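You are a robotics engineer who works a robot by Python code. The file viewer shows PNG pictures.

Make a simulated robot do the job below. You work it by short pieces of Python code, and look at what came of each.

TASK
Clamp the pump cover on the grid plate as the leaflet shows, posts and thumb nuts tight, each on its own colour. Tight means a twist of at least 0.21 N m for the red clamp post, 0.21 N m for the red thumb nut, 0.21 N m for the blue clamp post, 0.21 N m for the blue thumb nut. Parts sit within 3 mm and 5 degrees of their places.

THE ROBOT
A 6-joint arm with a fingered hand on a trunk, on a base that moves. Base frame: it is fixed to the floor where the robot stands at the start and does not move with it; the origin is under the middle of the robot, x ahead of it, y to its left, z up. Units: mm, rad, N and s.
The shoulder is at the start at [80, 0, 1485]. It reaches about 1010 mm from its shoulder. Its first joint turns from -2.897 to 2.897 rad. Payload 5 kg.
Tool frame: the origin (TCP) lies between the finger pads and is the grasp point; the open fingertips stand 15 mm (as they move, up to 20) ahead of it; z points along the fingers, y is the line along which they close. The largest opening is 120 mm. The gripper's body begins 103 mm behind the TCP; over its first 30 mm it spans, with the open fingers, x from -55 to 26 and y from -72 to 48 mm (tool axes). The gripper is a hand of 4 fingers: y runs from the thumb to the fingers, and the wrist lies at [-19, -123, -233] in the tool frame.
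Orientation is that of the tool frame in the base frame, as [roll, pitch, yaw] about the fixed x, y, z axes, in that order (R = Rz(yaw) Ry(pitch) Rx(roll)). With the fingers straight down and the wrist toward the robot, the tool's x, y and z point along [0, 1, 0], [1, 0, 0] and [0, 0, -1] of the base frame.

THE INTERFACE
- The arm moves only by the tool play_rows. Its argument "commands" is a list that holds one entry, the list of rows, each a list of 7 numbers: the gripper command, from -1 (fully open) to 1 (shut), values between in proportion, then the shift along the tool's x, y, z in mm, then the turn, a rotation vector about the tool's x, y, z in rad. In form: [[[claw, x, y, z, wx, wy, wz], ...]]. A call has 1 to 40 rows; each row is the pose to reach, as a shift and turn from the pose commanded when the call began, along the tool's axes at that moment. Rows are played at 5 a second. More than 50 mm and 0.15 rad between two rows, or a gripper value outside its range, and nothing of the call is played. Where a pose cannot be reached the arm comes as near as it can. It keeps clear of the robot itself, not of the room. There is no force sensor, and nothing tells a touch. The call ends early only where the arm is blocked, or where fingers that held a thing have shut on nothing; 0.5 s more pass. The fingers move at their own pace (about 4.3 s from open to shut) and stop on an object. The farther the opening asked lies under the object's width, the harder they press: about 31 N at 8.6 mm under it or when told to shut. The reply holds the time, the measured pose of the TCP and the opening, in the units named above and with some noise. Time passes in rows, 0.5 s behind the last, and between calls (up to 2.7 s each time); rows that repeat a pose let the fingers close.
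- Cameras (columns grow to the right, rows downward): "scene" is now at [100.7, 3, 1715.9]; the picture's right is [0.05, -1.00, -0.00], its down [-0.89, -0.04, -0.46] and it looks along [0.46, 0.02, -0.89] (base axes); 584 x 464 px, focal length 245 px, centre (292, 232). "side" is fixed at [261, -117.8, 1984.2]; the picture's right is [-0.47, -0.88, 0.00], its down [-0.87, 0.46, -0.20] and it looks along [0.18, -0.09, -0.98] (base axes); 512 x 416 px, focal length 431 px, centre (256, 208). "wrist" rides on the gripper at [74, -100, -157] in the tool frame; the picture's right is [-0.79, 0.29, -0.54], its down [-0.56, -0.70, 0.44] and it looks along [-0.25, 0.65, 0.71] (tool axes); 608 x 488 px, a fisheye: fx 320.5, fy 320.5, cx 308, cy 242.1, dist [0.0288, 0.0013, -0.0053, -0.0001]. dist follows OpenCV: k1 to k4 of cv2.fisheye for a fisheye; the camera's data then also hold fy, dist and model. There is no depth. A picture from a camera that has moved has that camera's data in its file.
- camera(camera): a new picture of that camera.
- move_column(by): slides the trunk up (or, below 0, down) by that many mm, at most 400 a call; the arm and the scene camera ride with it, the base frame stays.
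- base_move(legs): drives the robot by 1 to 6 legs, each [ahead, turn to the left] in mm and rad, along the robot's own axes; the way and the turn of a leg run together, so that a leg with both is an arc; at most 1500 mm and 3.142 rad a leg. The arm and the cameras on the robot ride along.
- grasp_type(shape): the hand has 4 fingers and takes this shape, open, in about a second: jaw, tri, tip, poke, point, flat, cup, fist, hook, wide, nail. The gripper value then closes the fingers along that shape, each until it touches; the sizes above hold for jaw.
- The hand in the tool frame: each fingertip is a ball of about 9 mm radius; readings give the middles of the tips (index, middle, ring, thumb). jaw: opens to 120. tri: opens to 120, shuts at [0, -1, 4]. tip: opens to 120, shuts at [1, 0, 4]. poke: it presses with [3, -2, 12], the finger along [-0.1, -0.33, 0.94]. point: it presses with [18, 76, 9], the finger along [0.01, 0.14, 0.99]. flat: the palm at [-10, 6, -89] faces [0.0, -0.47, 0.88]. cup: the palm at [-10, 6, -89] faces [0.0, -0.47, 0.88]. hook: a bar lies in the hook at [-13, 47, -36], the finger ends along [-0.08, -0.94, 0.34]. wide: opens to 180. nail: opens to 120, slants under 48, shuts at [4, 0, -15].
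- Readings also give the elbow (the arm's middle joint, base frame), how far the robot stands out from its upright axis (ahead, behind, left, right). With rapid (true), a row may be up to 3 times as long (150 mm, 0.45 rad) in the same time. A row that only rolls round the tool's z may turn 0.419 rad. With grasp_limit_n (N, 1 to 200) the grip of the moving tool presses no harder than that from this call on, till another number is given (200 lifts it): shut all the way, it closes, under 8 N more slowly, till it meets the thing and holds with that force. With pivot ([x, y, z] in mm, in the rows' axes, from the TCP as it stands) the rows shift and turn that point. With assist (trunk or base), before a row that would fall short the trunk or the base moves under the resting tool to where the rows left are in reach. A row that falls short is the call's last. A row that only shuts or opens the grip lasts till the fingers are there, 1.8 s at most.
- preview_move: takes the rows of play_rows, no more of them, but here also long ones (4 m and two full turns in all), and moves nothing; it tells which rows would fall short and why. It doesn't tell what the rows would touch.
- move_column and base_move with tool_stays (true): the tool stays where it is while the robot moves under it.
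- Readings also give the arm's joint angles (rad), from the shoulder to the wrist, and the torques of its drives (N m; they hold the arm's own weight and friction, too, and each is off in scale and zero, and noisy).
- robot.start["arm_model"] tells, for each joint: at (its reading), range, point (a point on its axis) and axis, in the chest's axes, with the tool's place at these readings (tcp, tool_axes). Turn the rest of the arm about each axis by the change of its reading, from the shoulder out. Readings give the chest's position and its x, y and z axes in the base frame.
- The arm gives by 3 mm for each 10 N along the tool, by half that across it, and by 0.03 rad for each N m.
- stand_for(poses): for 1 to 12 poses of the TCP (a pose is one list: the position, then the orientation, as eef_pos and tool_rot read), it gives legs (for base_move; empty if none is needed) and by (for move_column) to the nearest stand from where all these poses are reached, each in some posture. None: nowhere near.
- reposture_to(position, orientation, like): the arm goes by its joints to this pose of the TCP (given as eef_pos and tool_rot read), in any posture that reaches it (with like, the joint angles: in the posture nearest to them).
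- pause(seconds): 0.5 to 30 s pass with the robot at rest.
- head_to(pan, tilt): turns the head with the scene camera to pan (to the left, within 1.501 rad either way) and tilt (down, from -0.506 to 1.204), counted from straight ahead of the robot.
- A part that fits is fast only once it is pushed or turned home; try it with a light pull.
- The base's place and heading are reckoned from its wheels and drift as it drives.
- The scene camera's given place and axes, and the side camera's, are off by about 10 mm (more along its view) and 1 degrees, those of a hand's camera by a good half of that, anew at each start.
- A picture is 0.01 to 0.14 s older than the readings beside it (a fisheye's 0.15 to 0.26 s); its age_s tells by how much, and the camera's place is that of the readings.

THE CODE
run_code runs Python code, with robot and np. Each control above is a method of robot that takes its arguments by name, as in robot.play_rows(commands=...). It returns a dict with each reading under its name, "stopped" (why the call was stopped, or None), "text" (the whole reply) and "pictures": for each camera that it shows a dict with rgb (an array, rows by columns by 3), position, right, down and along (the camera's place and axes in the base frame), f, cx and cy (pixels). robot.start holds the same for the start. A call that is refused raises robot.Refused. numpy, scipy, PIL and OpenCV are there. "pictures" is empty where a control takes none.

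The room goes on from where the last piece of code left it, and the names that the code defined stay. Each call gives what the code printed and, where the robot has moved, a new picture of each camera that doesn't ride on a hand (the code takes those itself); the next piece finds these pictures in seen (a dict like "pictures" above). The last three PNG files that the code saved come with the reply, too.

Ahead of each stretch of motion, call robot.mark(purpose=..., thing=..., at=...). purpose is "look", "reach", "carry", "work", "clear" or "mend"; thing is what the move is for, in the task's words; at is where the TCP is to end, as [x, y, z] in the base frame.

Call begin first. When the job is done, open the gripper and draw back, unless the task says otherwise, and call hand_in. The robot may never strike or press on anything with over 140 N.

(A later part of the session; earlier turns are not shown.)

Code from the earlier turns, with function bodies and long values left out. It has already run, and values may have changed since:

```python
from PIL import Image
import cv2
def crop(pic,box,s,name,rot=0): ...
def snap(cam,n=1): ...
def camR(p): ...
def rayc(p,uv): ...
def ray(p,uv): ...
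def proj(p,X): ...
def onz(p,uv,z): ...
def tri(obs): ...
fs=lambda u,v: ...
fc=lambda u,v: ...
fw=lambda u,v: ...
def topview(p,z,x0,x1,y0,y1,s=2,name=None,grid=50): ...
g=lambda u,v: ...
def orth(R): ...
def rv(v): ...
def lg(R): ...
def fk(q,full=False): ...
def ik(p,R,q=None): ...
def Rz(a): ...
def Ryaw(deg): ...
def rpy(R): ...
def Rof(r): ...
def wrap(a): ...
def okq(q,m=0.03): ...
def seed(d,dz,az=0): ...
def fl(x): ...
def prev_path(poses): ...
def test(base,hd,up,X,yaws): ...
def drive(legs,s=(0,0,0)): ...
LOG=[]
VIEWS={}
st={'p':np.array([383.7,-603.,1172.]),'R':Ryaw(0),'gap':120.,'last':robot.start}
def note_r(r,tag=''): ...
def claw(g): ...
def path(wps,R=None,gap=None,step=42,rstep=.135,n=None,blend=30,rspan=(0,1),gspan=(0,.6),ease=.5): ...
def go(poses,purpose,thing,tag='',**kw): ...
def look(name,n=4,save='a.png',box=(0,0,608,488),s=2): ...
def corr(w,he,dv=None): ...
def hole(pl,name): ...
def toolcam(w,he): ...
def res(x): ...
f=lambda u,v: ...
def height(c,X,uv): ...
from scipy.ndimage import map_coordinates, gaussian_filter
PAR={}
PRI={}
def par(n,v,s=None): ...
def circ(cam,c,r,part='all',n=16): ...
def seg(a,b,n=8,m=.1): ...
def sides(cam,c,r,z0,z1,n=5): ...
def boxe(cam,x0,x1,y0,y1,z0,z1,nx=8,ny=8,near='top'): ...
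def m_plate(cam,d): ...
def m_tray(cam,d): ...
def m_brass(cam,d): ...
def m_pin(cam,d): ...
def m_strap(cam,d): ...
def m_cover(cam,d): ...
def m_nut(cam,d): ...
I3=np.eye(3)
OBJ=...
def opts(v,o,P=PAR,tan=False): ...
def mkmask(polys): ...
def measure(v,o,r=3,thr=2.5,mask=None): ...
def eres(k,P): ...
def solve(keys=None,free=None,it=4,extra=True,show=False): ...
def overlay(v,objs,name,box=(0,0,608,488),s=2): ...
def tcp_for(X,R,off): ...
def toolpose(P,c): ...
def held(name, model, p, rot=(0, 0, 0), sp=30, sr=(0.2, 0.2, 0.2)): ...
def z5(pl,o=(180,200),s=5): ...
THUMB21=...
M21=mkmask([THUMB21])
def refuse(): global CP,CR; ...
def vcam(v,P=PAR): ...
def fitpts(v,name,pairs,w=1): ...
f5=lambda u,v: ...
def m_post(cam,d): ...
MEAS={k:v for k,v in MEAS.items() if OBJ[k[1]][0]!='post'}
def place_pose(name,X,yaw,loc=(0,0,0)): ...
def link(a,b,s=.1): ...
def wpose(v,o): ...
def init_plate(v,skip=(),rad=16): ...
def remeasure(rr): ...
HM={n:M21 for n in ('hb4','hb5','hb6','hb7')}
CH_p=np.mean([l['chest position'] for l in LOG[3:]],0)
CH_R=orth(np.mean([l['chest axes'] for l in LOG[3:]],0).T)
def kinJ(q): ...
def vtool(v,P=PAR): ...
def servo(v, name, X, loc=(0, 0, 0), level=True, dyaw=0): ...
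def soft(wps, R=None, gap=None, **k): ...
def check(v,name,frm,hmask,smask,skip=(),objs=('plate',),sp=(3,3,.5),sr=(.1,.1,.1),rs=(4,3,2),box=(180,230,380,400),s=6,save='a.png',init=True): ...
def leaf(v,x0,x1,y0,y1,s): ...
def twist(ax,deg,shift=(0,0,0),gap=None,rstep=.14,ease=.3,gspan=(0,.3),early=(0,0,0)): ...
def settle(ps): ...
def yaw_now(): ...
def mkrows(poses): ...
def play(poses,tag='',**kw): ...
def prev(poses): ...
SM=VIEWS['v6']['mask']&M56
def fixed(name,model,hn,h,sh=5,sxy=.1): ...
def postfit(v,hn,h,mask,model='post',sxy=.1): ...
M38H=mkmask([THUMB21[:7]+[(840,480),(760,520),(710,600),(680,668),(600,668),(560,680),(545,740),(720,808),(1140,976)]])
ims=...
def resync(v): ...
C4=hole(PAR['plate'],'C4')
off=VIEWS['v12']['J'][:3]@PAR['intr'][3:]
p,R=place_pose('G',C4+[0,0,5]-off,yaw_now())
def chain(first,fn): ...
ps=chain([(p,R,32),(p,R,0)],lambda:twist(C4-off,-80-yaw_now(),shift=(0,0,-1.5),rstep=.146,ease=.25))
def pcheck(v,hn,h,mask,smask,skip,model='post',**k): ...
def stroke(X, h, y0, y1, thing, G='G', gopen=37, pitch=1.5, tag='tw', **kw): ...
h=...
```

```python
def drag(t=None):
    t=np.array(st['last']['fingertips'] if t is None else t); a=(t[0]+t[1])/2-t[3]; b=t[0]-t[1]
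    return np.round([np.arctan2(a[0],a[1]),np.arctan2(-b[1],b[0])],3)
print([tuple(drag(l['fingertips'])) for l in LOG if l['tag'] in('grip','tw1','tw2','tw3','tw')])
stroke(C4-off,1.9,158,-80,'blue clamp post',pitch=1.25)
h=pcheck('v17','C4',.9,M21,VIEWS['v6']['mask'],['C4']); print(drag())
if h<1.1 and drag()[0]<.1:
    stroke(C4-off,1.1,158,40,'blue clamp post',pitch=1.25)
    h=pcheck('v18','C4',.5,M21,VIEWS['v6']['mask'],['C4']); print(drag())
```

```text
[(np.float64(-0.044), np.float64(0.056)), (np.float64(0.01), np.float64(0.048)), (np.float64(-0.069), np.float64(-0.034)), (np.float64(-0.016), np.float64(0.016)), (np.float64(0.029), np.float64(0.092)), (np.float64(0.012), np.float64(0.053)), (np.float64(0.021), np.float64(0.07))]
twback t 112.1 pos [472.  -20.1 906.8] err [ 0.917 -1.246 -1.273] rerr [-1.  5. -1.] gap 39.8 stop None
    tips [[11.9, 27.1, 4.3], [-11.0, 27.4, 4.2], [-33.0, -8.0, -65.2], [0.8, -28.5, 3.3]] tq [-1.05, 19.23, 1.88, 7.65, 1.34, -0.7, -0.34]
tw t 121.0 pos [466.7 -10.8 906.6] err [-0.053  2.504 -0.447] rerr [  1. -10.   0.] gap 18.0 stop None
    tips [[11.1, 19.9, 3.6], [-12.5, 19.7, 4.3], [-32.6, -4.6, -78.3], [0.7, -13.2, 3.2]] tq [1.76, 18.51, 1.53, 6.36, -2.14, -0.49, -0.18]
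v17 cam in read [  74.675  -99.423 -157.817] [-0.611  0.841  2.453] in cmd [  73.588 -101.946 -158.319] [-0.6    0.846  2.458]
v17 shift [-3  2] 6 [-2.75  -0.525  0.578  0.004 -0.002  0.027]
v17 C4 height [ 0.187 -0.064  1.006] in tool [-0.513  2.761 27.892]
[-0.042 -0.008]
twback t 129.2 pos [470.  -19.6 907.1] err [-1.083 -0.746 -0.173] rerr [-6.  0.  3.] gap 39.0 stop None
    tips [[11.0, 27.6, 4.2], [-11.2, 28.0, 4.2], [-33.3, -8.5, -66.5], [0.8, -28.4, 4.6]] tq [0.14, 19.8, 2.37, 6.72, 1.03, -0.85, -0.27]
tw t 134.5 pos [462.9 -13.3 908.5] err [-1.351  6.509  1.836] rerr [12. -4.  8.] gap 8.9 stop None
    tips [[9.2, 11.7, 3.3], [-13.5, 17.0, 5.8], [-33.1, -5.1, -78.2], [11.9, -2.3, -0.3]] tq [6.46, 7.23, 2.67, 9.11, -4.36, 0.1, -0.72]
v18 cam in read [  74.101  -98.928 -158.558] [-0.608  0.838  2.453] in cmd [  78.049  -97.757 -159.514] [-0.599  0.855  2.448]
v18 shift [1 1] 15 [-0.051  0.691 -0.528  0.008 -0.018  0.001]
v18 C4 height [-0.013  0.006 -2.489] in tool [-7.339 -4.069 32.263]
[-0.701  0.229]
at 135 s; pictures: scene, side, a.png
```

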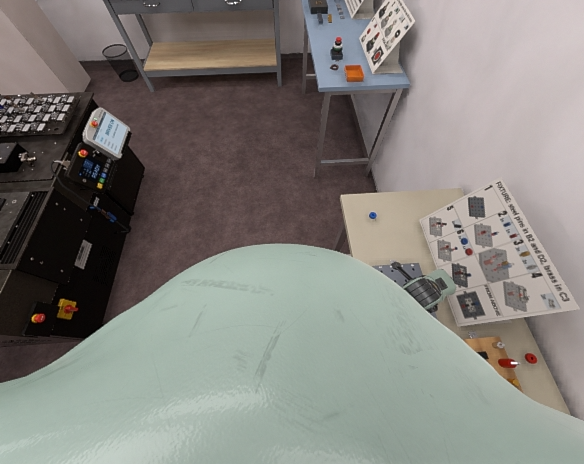

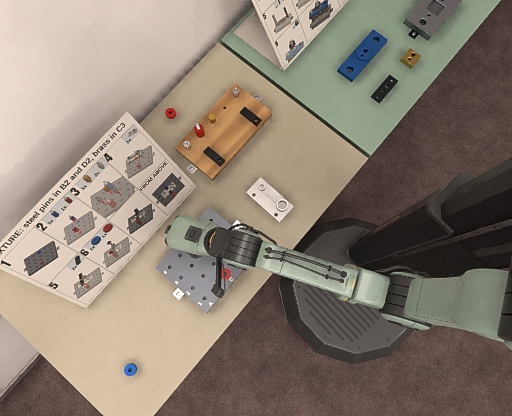

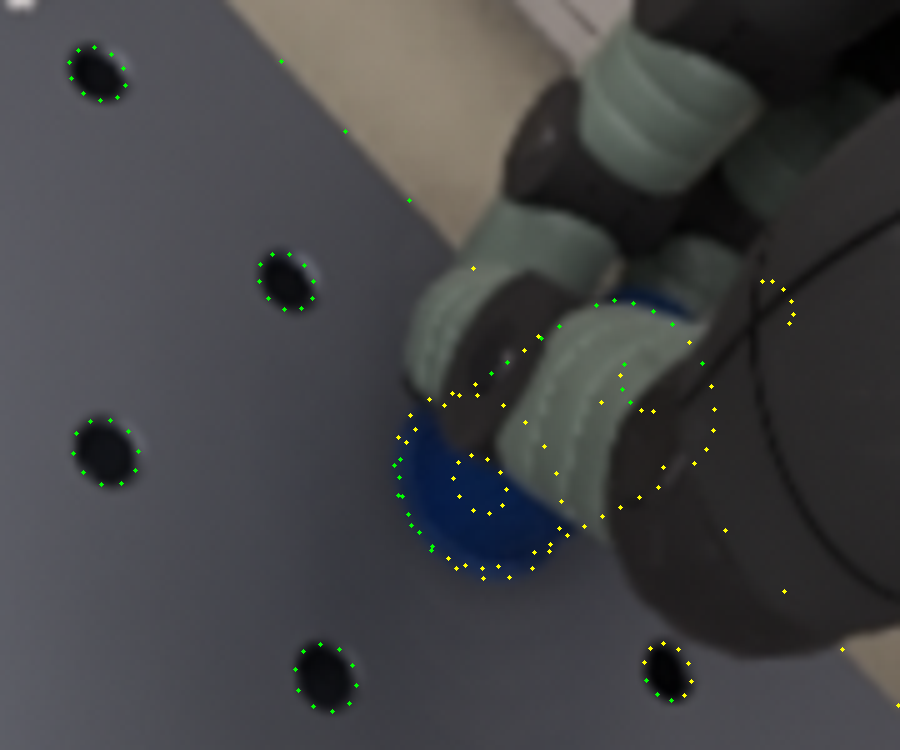

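```python
MEAS.pop(('v18','wC4v18'),None)
def wrench(dtau,q):
    J=kinJ(q)[:,:6]; return -np.linalg.solve(J.T,np.array(dtau))*np.array([1000]*3+[1]*3)
print('on hand',wrench([6.9,-1.8,.2,-5,-.9,-.42],st['last']['joint angles']))
def back(X,h,y0,thing,G='G',gopen=37,purpose='work'):
    p,R=place_pose(G,X+[0,0,h],y0)
    ps=chain([(st['p'],st['R'],gopen)],lambda:twist(X,y0-yaw_now(),rstep=.147,ease=.2))
    dp=p-ps[-1][0]; dw=lg(R@ps[-1][1].T); n=len(ps)-1
    ps=[(a+dp*i/n,rv(dw*i/n)@b,g) for i,(a,b,g) in enumerate(ps)]
    return go(ps,purpose,thing,'back')
back(C4-off,.8,115,'blue clamp post',purpose='mend')
h=pcheck('v19','C4',.5,M38H,SM,['C4']); print(drag())
```

```text
on hand [-2.281  9.42  -2.611  1.981  1.981  2.648]
back t 137.8 pos [468.6 -21.  906.4] err [-0.414 -0.044 -0.573] rerr [1. 2. 4.] gap 39.5 stop None
    tips [[11.6, 26.9, 3.9], [-10.5, 27.3, 4.2], [-33.7, -8.8, -66.2], [0.1, -29.6, 2.5]] tq [-0.72, 15.33, 2.39, 7.54, 1.71, -0.04, -0.31]
v19 cam in read [  73.539 -100.33  -158.   ] [-0.611  0.838  2.455] in cmd [  73.331 -100.775 -157.36 ] [-0.607  0.84   2.452]
v19 shift [-1  1] 16 [ 0.709 -0.784  1.518 -0.     0.006 -0.004]
v19 C4 height [ 0.102 -0.031  1.099] in tool [-0.357  1.169 27.985]
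[0.008 0.018]
at 138 s; pictures: scene, side, a.png
```

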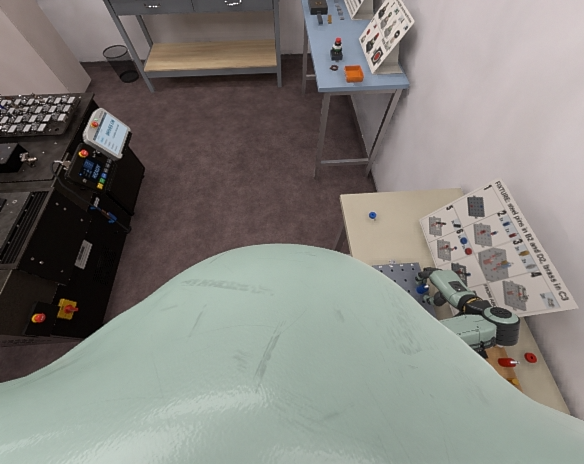

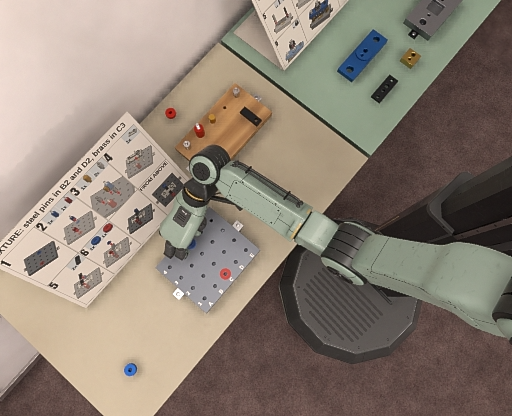

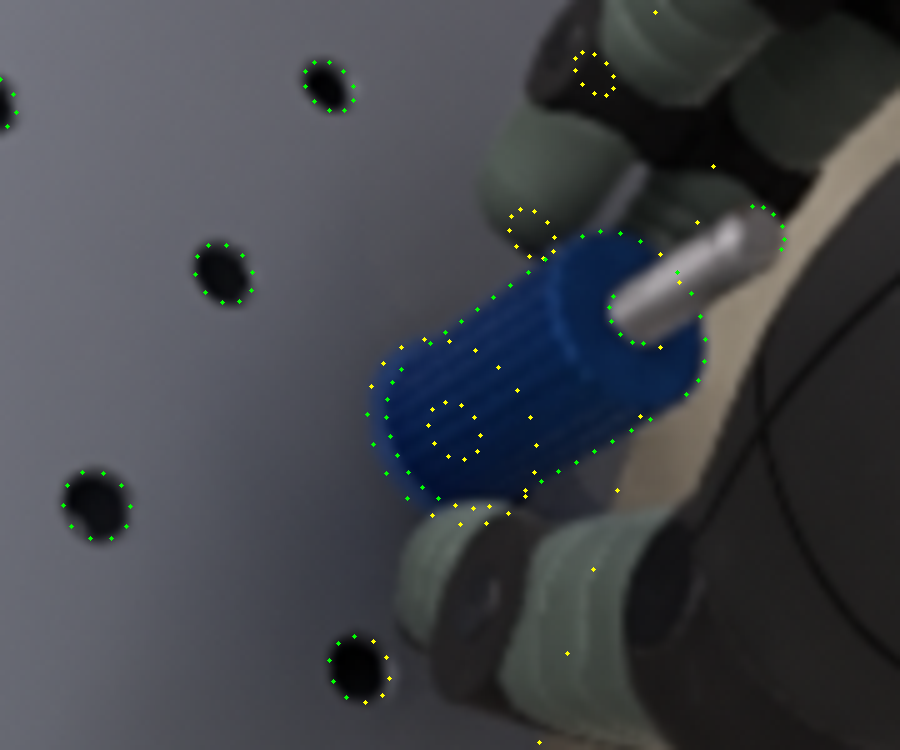

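```python
def zoom(vs,name='a.png',box=(262,255,362,345),s=7,gain=2):
    ims=[np.array(Image.fromarray(np.clip(VIEWS[v]['rgbf']*gain,0,255).astype(np.uint8)).crop(box).resize(((box[2]-box[0])*s,(box[3]-box[1])*s),Image.BICUBIC)) for v in vs]
    for im in ims: im[::70,::3]=255; im[::3,::70]=255
    if len(ims)%2: ims.append(ims[0]*0)
    Image.fromarray(np.vstack([np.hstack(ims[i:i+2]) for i in range(0,len(ims),2)])).save(name)
go([(st['p'],st['R'],0)],'work','blue clamp post','close'); look('v20',8,save=None); print(drag())
go(settle(twist(C4-off,-16,rstep=.11,ease=0)),'work','blue clamp post','t16'); look('v21',8,save=None); print(drag())
zoom(['v20','v21'],box=(262,255,362,365))
```

```text
close t 140.1 pos [467.7 -22.4 905.7] err [-1.314 -1.444 -1.273] rerr [1. 0. 4.] gap 18.3 stop None
    tips [[11.0, 18.8, 4.2], [-11.8, 19.0, 3.9], [-32.6, -8.6, -71.3], [-0.3, -14.3, 2.2]] tq [-1.49, 16.55, 1.94, 8.21, 2.81, 0.08, -0.43]
v20 cam in read [  72.105 -100.093 -157.94 ] [-0.607  0.839  2.454] in cmd [  73.446 -101.344 -156.718] [-0.605  0.84   2.451]
[-0.003  0.009]
t16 t 141.3 pos [467.  -22.8 907.1] err [-0.937 -1.536  0.127] rerr [-4.  4. 11.] gap 16.9 stop None
    tips [[12.5, 17.7, 4.0], [-12.0, 20.1, 4.5], [-33.6, -5.0, -78.1], [-4.0, -14.2, 2.6]] tq [-0.32, 16.5, 1.69, 11.05, 2.22, 1.42, -0.41]
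v21 cam in read [  73.945  -99.589 -157.239] [-0.609  0.839  2.454] in cmd [  73.094 -101.145 -158.308] [-0.594  0.838  2.449]
[0.128 0.098]
at 141 s; pictures: scene, side, a.png
```

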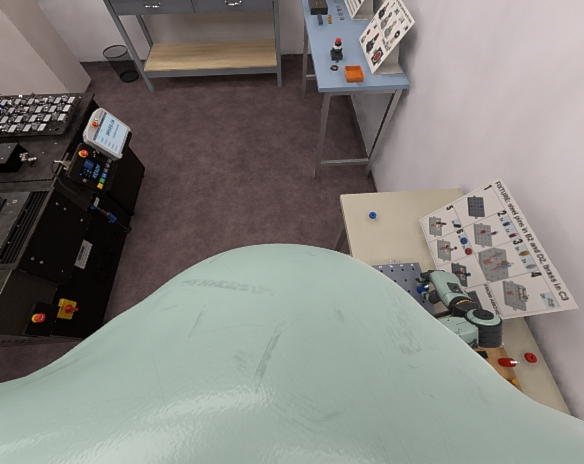

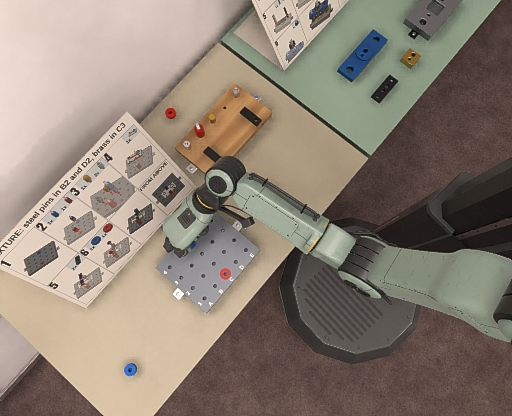

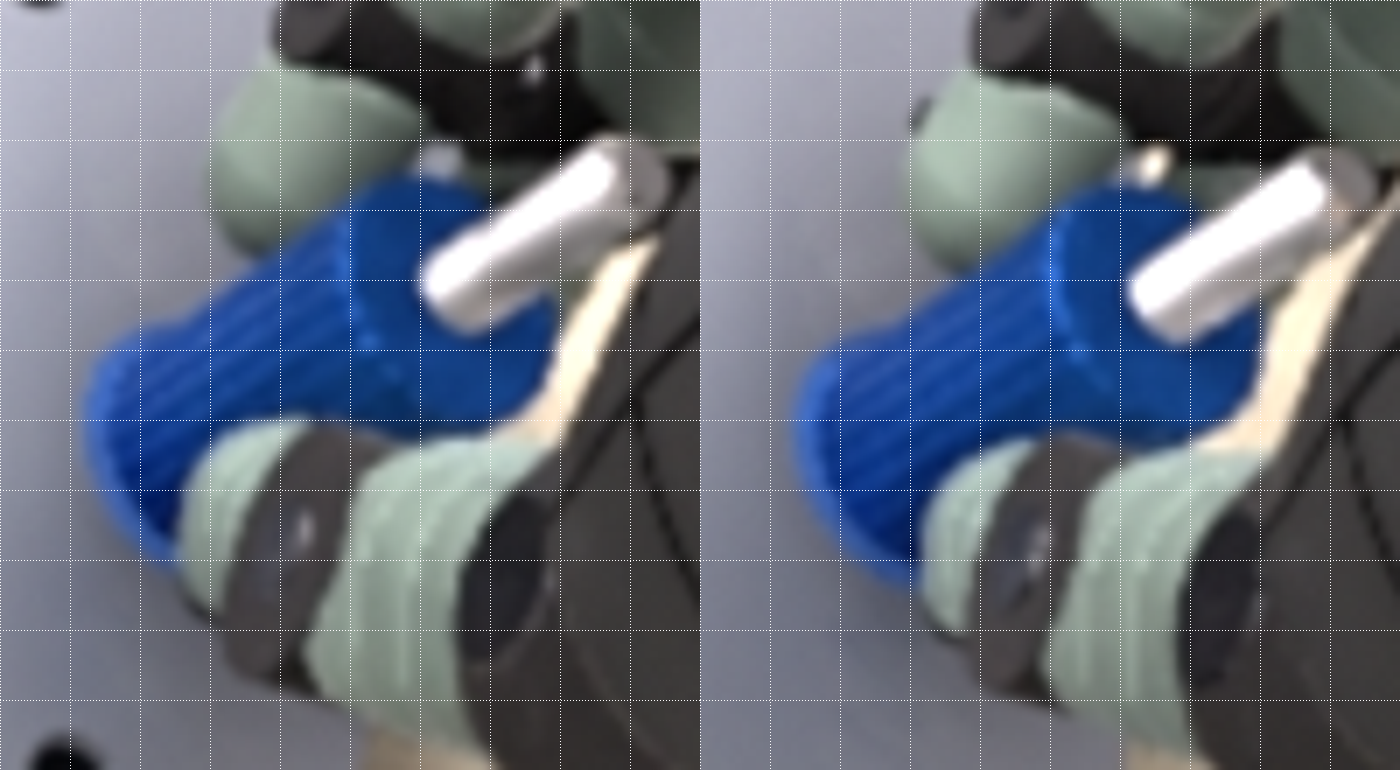

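```python
def yawerr(v):
    vtool(v); w=VIEWS[v]; return (lg(w['tR']@w['cmd_R'].T)*1000).round(1),(w['tp']-w['cmd_p']).round(1)
go(settle(twist(C4-off,-16,rstep=.11,ease=0)),'work','blue clamp post','t32'); look('v22',8,save=None); print(drag())
for v in ('v19','v20','v21','v22'): print(v,yawerr(v))
zoom(['v21','v22'],box=(262,255,362,365))
```

```text
t32 t 142.3 pos [464.  -22.8 907.2] err [-2.817 -1.536  0.227] rerr [-7.  6. 15.] gap 16.3 stop None
    tips [[11.6, 16.2, 3.1], [-12.6, 19.9, 6.0], [-33.6, -5.0, -78.1], [-7.7, -12.2, 2.3]] tq [0.93, 15.13, 2.4, 9.54, 1.58, 2.19, -0.15]
v22 cam in read [  72.857  -99.562 -155.881] [-0.611  0.838  2.453] in cmd [  72.991 -101.251 -157.516] [-0.593  0.833  2.445]
[0.234 0.152]
v19 (array([1.3, 1.4, 2.3]), array([ 0.2, -0.3, -0.8]))
v20 (array([0.7, 0.9, 3.5]), array([-0.4, -1.3, -1.5]))
v21 (array([-3.7,  4.4, 10.5]), array([-0.9, -1.5, -0.4]))
v22 (array([-6.4,  4.6, 14.5]), array([-2. , -1.5, -0.9]))
at 142 s; pictures: scene, side, a.png
```

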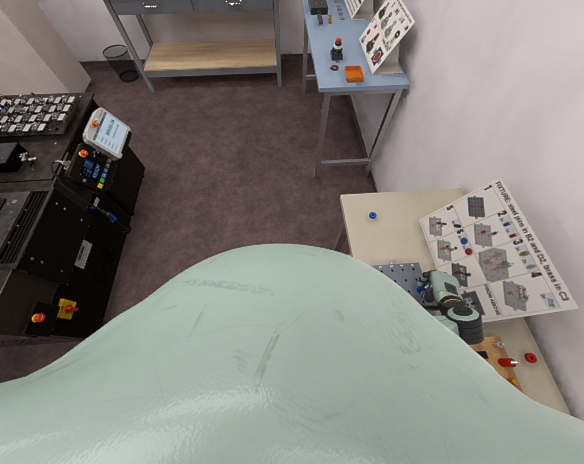

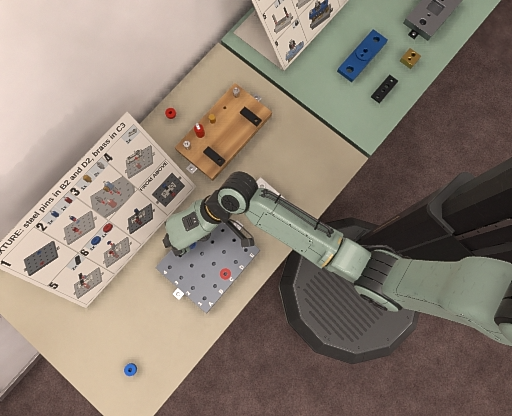

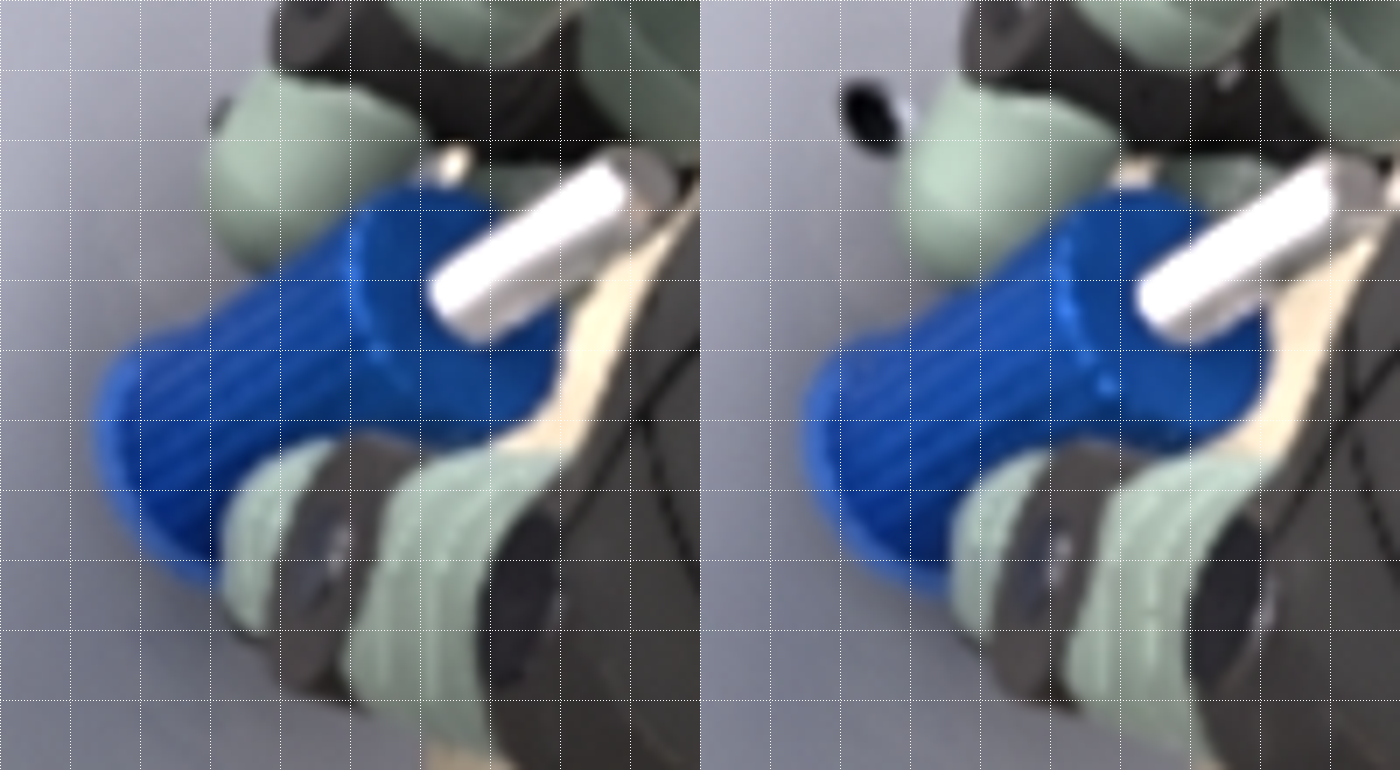

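```python
import matplotlib; matplotlib.use('Agg'); import matplotlib.pyplot as plt
def fitview(v,hn,h,mask,smask,skip,model='post'):
    VIEWS[v]['mask']=smask; vtool(v); PRI['d_'+v][1][:]=[1,1,.7,.003,.003,.02]; init_plate(v,skip,rad=8)
    for rr in (3,2): measure(v,'plate',rr); solve([(v,'plate')],['d_'+v],extra=False)
    return postfit(v,hn,h,mask,model,sxy=.3)
def knurl(v,n,r=12,z0=22,z1=36):
    c=vcam(v); p,_=wpose(v,n); a0=np.degrees(np.arctan2(*(c['position']-p)[1::-1]))%360; A=np.arange(round(a0)-70,round(a0)+70,.5)
    Z=np.linspace(z0,z1,30); X=p+np.stack(np.broadcast_arrays(r*np.cos(np.radians(A))[None],r*np.sin(np.radians(A))[None],Z[:,None]),-1)
    uv=proj(c,X)-.5; I=map_coordinates(VIEWS[v]['rgbf'].mean(2),[uv[...,1],uv[...,0]],order=3).mean(0)
    return A,I-gaussian_filter(I,12)
for v in ('v20','v21','v22'): fitview(v,'C4',1,M21,VIEWS['v6']['mask'],['C4'])
plt.figure(figsize=(14,7))
for i,v in enumerate(('v19','v20','v21','v22')):
    A,I=knurl(v,'wC4'+v); plt.plot(A,np.clip(I,-4,4)+6*i,label=v); R=vtool(v)[1]; print(v,np.degrees(np.arctan2(R[1,1],R[0,1])))
plt.grid();plt.legend();plt.savefig('a.png');plt.close()
```

```text
Traceback (most recent call last):
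  File "code38", line 2, in <module>
    import matplotlib; matplotlib.use('Agg'); import matplotlib.pyplot as plt
    ^^^^^^^^^^^^^^^^^
ModuleNotFoundError: No module named 'matplotlib'
at 142 s; pictures: none, as the robot has not moved
```

```python
def fitview(v,hn,h,mask,smask,skip,model='post'):
    VIEWS[v]['mask']=smask; vtool(v); PRI['d_'+v][1][:]=[1,1,.7,.003,.003,.02]; init_plate(v,skip,rad=8)
    for rr in (3,2): measure(v,'plate',rr); solve([(v,'plate')],['d_'+v],extra=False)
    return postfit(v,hn,h,mask,model,sxy=.3)
def knurl(v,n,r=12,z0=22,z1=36):
    c=vcam(v); p,_=wpose(v,n); a0=np.degrees(np.arctan2(*(c['position']-p)[1::-1]))%360; A=np.arange(round(a0)-70,round(a0)+70,.5)
    Z=np.linspace(z0,z1,30); X=p+np.stack(np.broadcast_arrays(r*np.cos(np.radians(A))[None],r*np.sin(np.radians(A))[None],Z[:,None]),-1)
    uv=proj(c,X)-.5; I=map_coordinates(VIEWS[v]['rgbf'].mean(2),[uv[...,1],uv[...,0]],order=3).mean(0)
    return A,I-gaussian_filter(I,12)
def plotk(L,name='a.png'):
    a0=min(A.min() for A,I in L); a1=max(A.max() for A,I in L); s=1400/(a1-a0); im=np.full((180*len(L)+40,1420,3),255,np.uint8)
    for a in range(int(a0)//10*10+10,int(a1),10): x=int((a-a0)*s); cv2.line(im,(x,0),(x,im.shape[0]),(200,200,200)); cv2.putText(im,str(a),(x-12,12),0,.4,(0,0,0))
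    for i,(A,I) in enumerate(L): cv2.polylines(im,[np.int32(np.c_[(A-a0)*s,110+180*i-np.clip(I,-4,4)*25])],False,(200,0,0),1,cv2.LINE_AA)
    Image.fromarray(im).save(name)
for v in ('v20','v21','v22'): fitview(v,'C4',1,M21,VIEWS['v6']['mask'],['C4'])
vs=('v19','v20','v21','v22'); plotk([knurl(v,'wC4'+v) for v in vs])
for v in vs: R=vtool(v)[1]; print(v,np.degrees(np.arctan2(R[1,1],R[0,1])))
```

```text
v20 shift [-2 -1] 17 [ 2.253  0.037  1.471  0.001  0.007 -0.   ]
v20 C4 height [ 0.094 -0.12   1.262] in tool [ 0.103  1.972 27.387]
v21 shift [-1 -1] 17 [ 0.891 -0.788  1.111  0.006  0.002  0.003]
v21 C4 height [ 0.096 -0.049  1.225] in tool [-1.247  2.003 27.539]
v22 shift [-1 -1] 17 [ 0.574 -1.001  1.948  0.004 -0.003  0.013]
v22 C4 height [0.027 0.032 1.404] in tool [-2.068  2.137 27.389]
v19 114.82191034748789
v20 115.04008855242282
v21 99.62857116382071
v22 84.81244962949118
at 142 s; pictures: a.png
```

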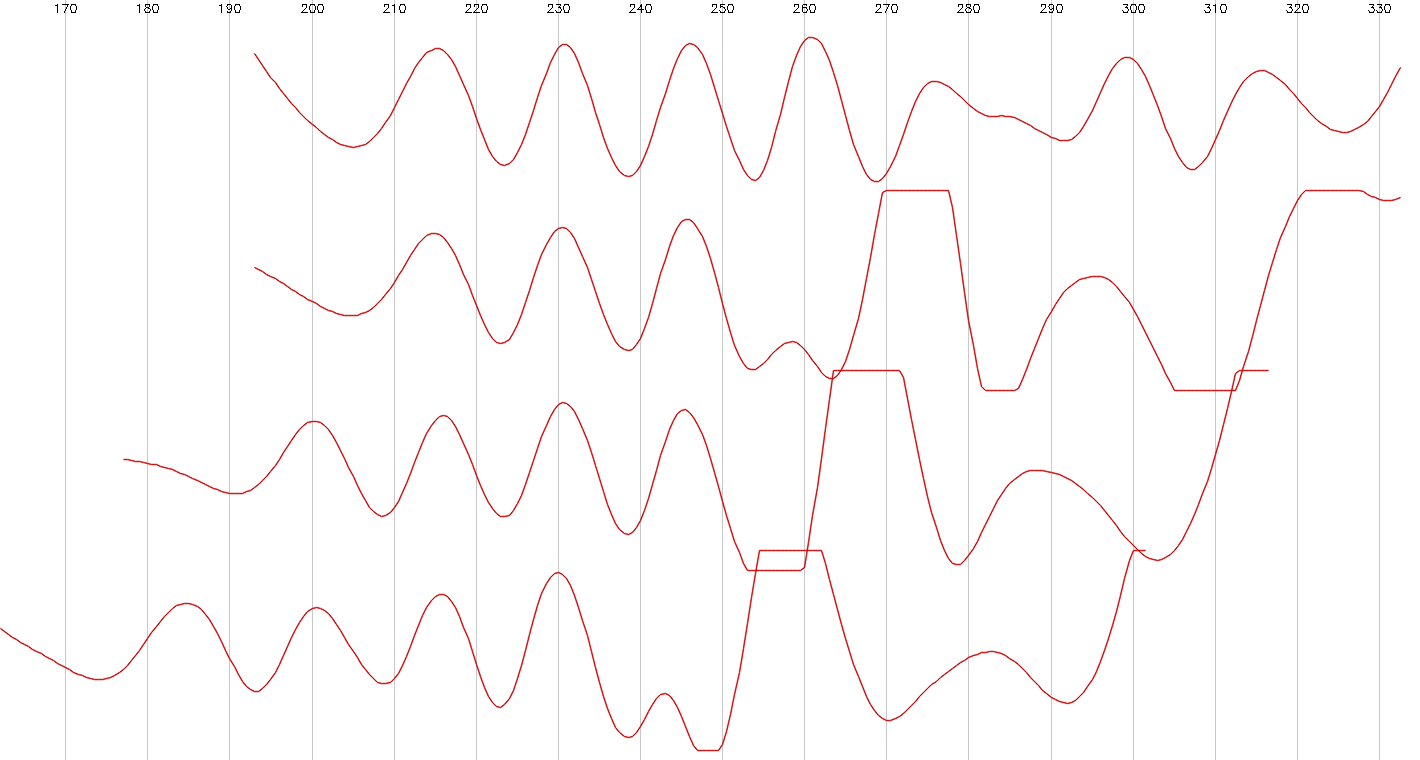

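```python
go(settle(twist(C4-off,-21,rstep=.13,ease=0)),'work','blue clamp post','t53'); look('v23',8,save=None); print(drag(),yawerr('v23'))
fitview('v23','C4',1,M21,VIEWS['v6']['mask'],['C4'])
vs=('v20','v21','v22','v23'); plotk([knurl(v,'wC4'+v) for v in vs],'b.png')
zoom(['v22','v23'],box=(262,255,362,365))
```

```text
t53 t 143.6 pos [462.1 -14.5 907. ] err [-3.326  6.297  0.027] rerr [ 1. -1.  9.] gap 12.2 stop None
    tips [[10.9, 14.2, 3.7], [-11.4, 16.5, 3.7], [-33.6, -5.0, -78.1], [15.8, 5.1, -3.4]] tq [4.58, 10.34, 2.27, 10.79, -2.59, 1.0, -0.63]
v23 cam in read [  71.583  -99.921 -157.841] [-0.608  0.838  2.453] in cmd [  76.458  -96.798 -157.298] [-0.603  0.841  2.445]
[-1.002  0.103] (array([ 1.5, -1.1,  8.6]), array([-2.3,  5.6, -0.2]))
v23 shift [-2 -1] 16 [ 1.548 -0.323 -0.026  0.009  0.001  0.003]
v23 C4 height [-0.204  0.197  1.572] in tool [-3.459 -4.089 25.991]
at 144 s; pictures: scene, side, b.png, a.png
```

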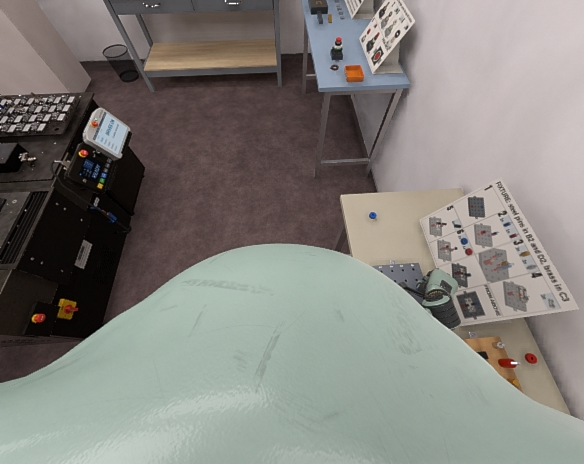

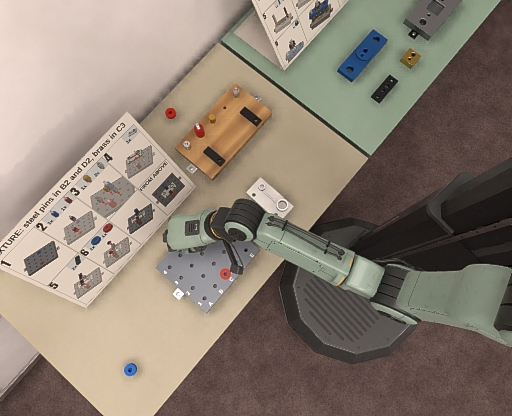

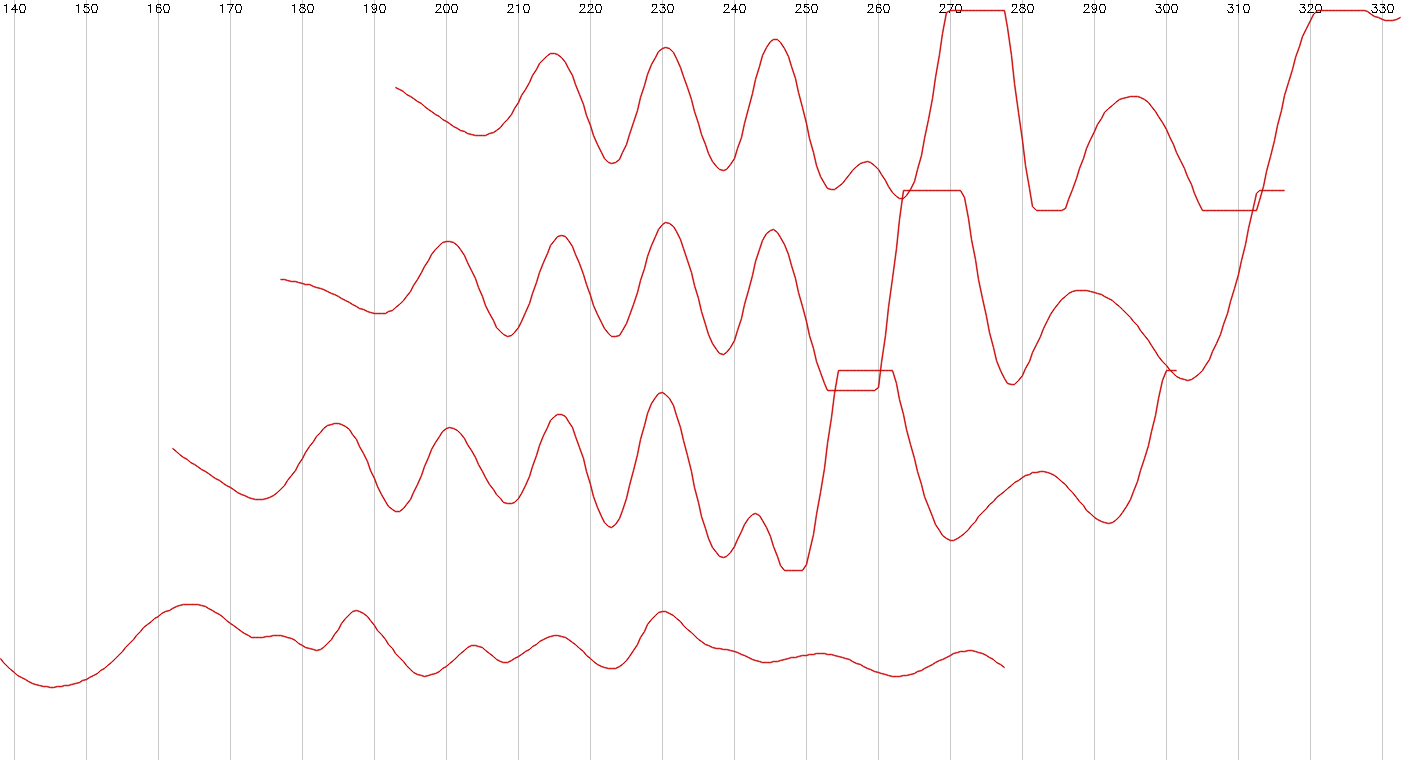

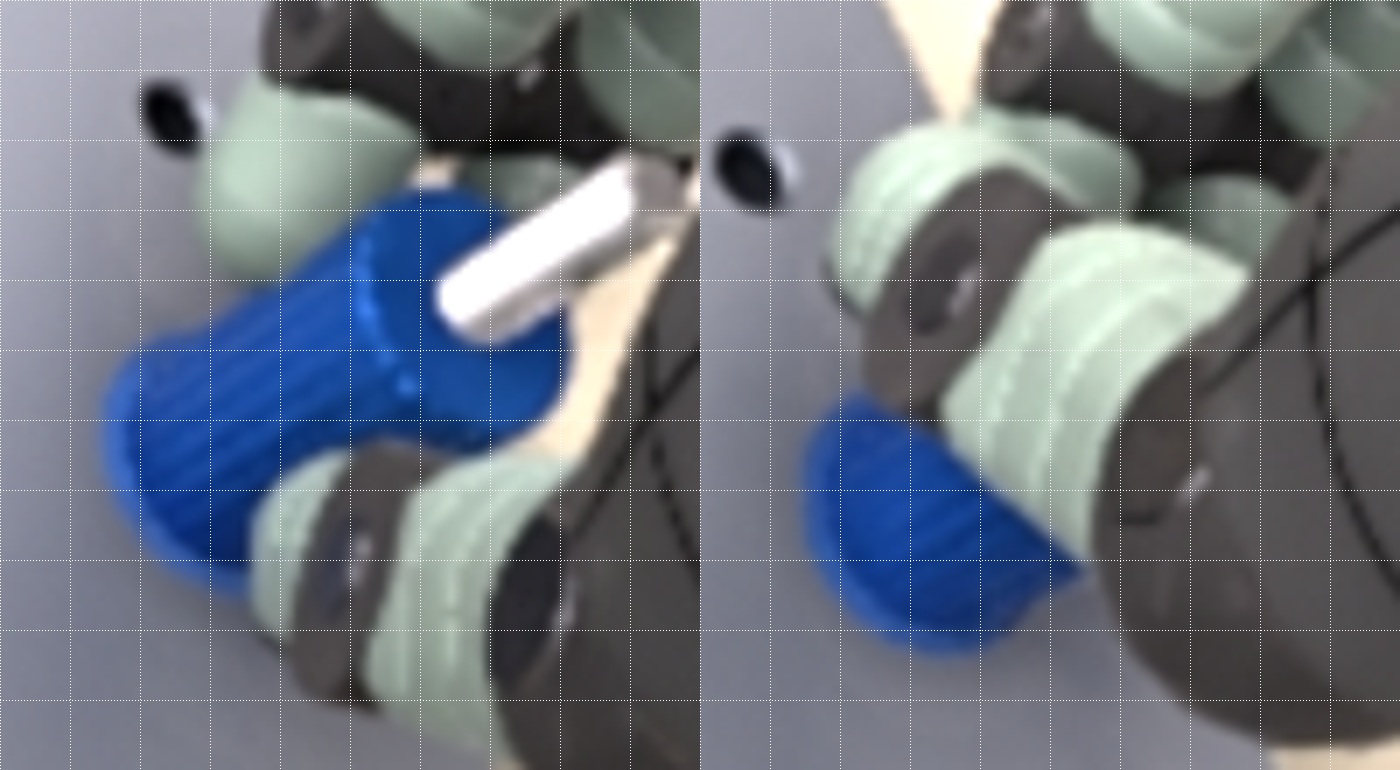

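```python
for k in [k for k in MEAS if k[0] in ('v14','v15','v16','v18','v20','v21','v23')]: MEAS.pop(k)
refuse(); solve(it=3,show=['he','intr','plate','tz','rpost','hb5','D_post'])
def qof(p,R):
    pc=CH_R.T@(np.array(p)-CH_p); Rc=CH_R.T@R; az=np.arctan2(pc[1],pc[0]-80); R0=Ryaw(np.degrees(az))
    q,ok=ik(pc,R0,np.array([-az,.3,0,1.6,0,-1.2,0.]))
    for t in (.25,.5,.75,1): q,ok=ik(pc,rv(lg(Rc@R0.T)*t)@R0,q)
    return q,ok
def cmd_for(p,R):
    d=kinJ(qof(p,R)[0])@PAR['intr'][3:]; return p-d[:3],rv(-d[3:])@R
p,R=cmd_for(*place_pose('G',np.r_[PAR['rpost'],PAR['tz']+62],22.5))
ps=chain([(st['p'],st['R'],44)],lambda:path([st['p']+[0,0,62]],step=35,ease=0))
go(ps,'clear','blue clamp post','up')
go(soft([st['p']+[15,-12,14],p+[-25,15,10],p],R,46),'reach','red clamp post','hovr')
look('r1')['mask']=SM
```

```text
med res px 0.18483408835355003
  D_post [12.226 40.508  3.544 25.175 11.87   2.956] +- [0.026 0.127 0.043 0.104 0.037 0.058]
  hb5 [-0.854  1.684 29.793 -0.011  0.108  0.   ] +- [0.421 0.37  0.817 0.005 0.004 0.2  ]
  he [-2.756 -3.852 -5.273 -0.008  0.005 -0.013] +- [0.481 0.63  0.609 0.002 0.002 0.005]
  intr [-0.2    0.959  0.624 -0.    -0.001 -0.003  0.001  0.004  0.001  0.001  0.001] +- [0.342 0.594 0.557 0.    0.002 0.003 0.001 0.003 0.005 0.001 0.001]
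  plate [410.775 -40.927 875.865   0.386] +- [0.745 0.622 1.131 0.002]
  rpost [ 723.774 -172.684] +- [0.847 0.591]
  tz [881.707] +- [1.22]
up t 145.3 pos [464.2 -21.5 969.9] err [-1.226 -0.703  0.927] rerr [-4. -1.  3.] gap 45.2 stop None
    tips [[11.3, 31.5, 4.7], [-11.4, 30.2, 4.2], [-32.7, -8.2, -65.2], [0.0, -32.7, 3.8]] tq [-0.04, 11.53, 2.54, 9.25, 0.89, 0.92, -0.3]
hovr t 147.8 pos [ 720.9 -175.   974.9] err [ 0.194 -1.572  0.709] rerr [-5. -0.  1.] gap 45.6 stop None
    tips [[11.3, 31.5, 4.7], [-11.9, 32.6, 4.4], [-32.7, -8.2, -65.2], [0.0, -32.7, 3.8]] tq [-1.14, 16.07, 1.36, 9.78, 0.53, 1.13, -0.35]
r1 cam in read [  74.833  -99.327 -157.887] [-0.609  0.84   2.454] in cmd [  73.869  -99.498 -158.493] [-0.612  0.836  2.451]
at 148 s; pictures: scene, side, a.png
```

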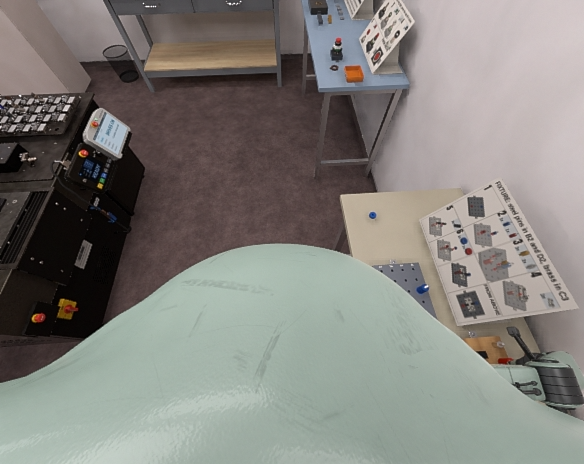

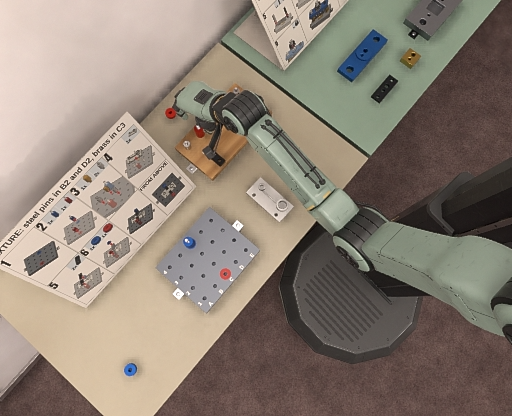

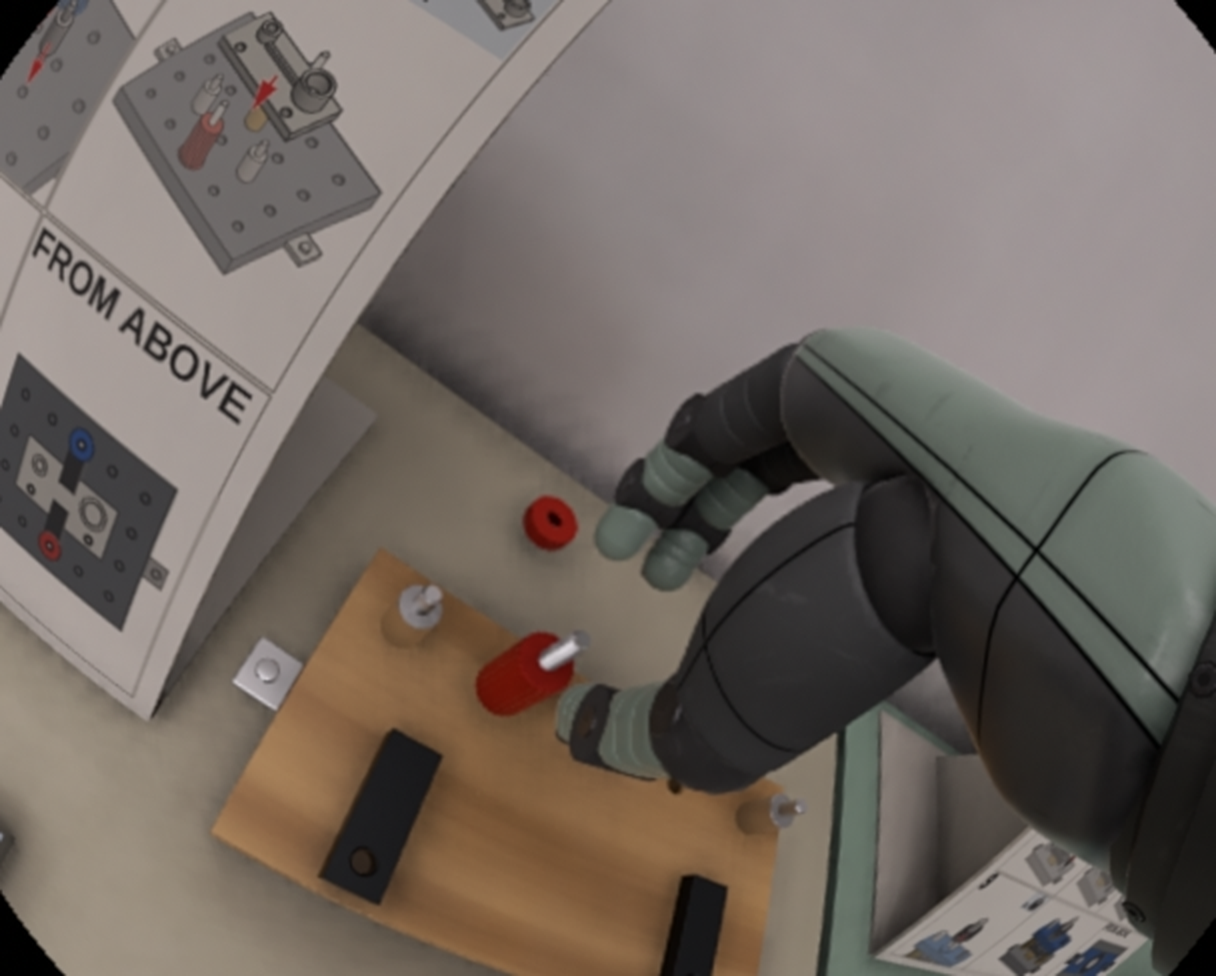

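```python
def scene_fit(v,objs,rs=(5,3,2),free=(),pri=(1,1,1,.003,.003,.008)):
    vtool(v); PRI['d_'+v][1][:]=pri
    for rr in rs:
        for o in objs: measure(v,o,rr)
        solve([(v,o) for o in objs],['d_'+v]+list(free),extra=False)
    w=VIEWS[v]; print(v,'d',PAR['d_'+v],'true-cmd',vtool(v)[0]-w['cmd_p'],lg(vtool(v)[1]@w['cmd_R'].T),'res',{o:round(float(np.median(np.abs(eres((v,o),PAR)))*.4),2) for o in objs if (v,o) in MEAS})
def aim(v,p,R):
    pt,Rt=vtool(v); w=VIEWS[v]; d=lg(Rt@w['cmd_R'].T); d[2]=0
    return p-(pt-w['cmd_p']),rv(-d)@R
scene_fit('r1',['tray','s1','s2','pin1','pin2','rpost','rnut'])
PAR['G']=np.array([-.6,1.5,29,-.01,.108,0])
p,R=aim('r1',*place_pose('G',np.r_[PAR['rpost'],PAR['tz']],22.5)); print(p-st['p'])
assert np.linalg.norm((p-st['p'])[:2])<4
ps=path([p],R,36,step=22,gspan=(0,1))+[(p,R,0)]
go(ps,'reach','red clamp post','grip')
HELD=VIEWS['v6']['mask']
look('r2',save=None)['mask']=HELD; scene_fit('r2',['tray','s1','s2','pin1','pin2','rnut'])
def hfit(v,name,model,h0,mask,sp=(3,3,3),sr=(.1,.1,.1),rs=(4,3,2)):
    held(name,model,h0[:3],h0[3:],sr=sr); PRI[name][1][:3]=sp; HM[name]=mask
    for rr in rs: measure(v,name,rr,mask=mask); solve([(v,name)],[name],extra=False)
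    print(name,PAR[name],'world',wpose(v,name)[0],wpose(v,name)[1][:,2],'res',np.median(np.abs(eres((v,name),PAR)))*.4)
hfit('r2','hr2','post',PAR['G'],M21); print(PAR['rpost'],PAR['tz'])
overlay('r2',['hr2','tray','s1','s2','pin1','pin2','rnut'],'a.png',(100,200,420,488),4)
```

```text
r1 d [ 0.949  0.077 -0.178  0.001 -0.004  0.   ] true-cmd [ 0.506 -1.735 -1.762] [-0.004 -0.003  0.   ] res {'tray': 0.24, 's1': 0.12, 's2': 0.06, 'pin1': 0.25, 'pin2': 0.29, 'rpost': 0.12, 'rnut': 0.13}
[ -1.823   1.    -62.048]
grip t 150.4 pos [ 720.1 -173.5  912. ] err [ 1.217 -1.072 -0.143] rerr [-1. -2.  3.] gap 16.4 stop None
    tips [[12.2, 15.2, 4.3], [-11.8, 17.7, 4.2], [-33.1, -8.1, -70.6], [0.0, -17.1, 3.3]] tq [-0.8, 15.53, 2.56, 10.17, 0.36, 1.1, -0.4]
r2 cam in read [  73.779  -98.601 -157.366] [-0.61   0.837  2.454] in cmd [  72.182  -98.378 -156.936] [-0.61   0.839  2.45 ]
r2 d [ 0.307  0.965  0.635  0.002 -0.002 -0.001] true-cmd [ 1.074 -1.049 -2.102] [-0.    -0.002  0.001] res {'tray': 0.26, 's1': 0.08, 's2': 0.09, 'pin1': 0.34, 'pin2': 0.29, 'rnut': 0.11}
hr2 [-1.21   0.645 28.927 -0.005  0.091  0.   ] world [ 723.759 -172.784  881.341] [-0.013 -0.015  1.   ] res 0.1326717014322583
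[ 723.774 -172.684] [881.707]
at 150 s; pictures: scene, side, a.png
```

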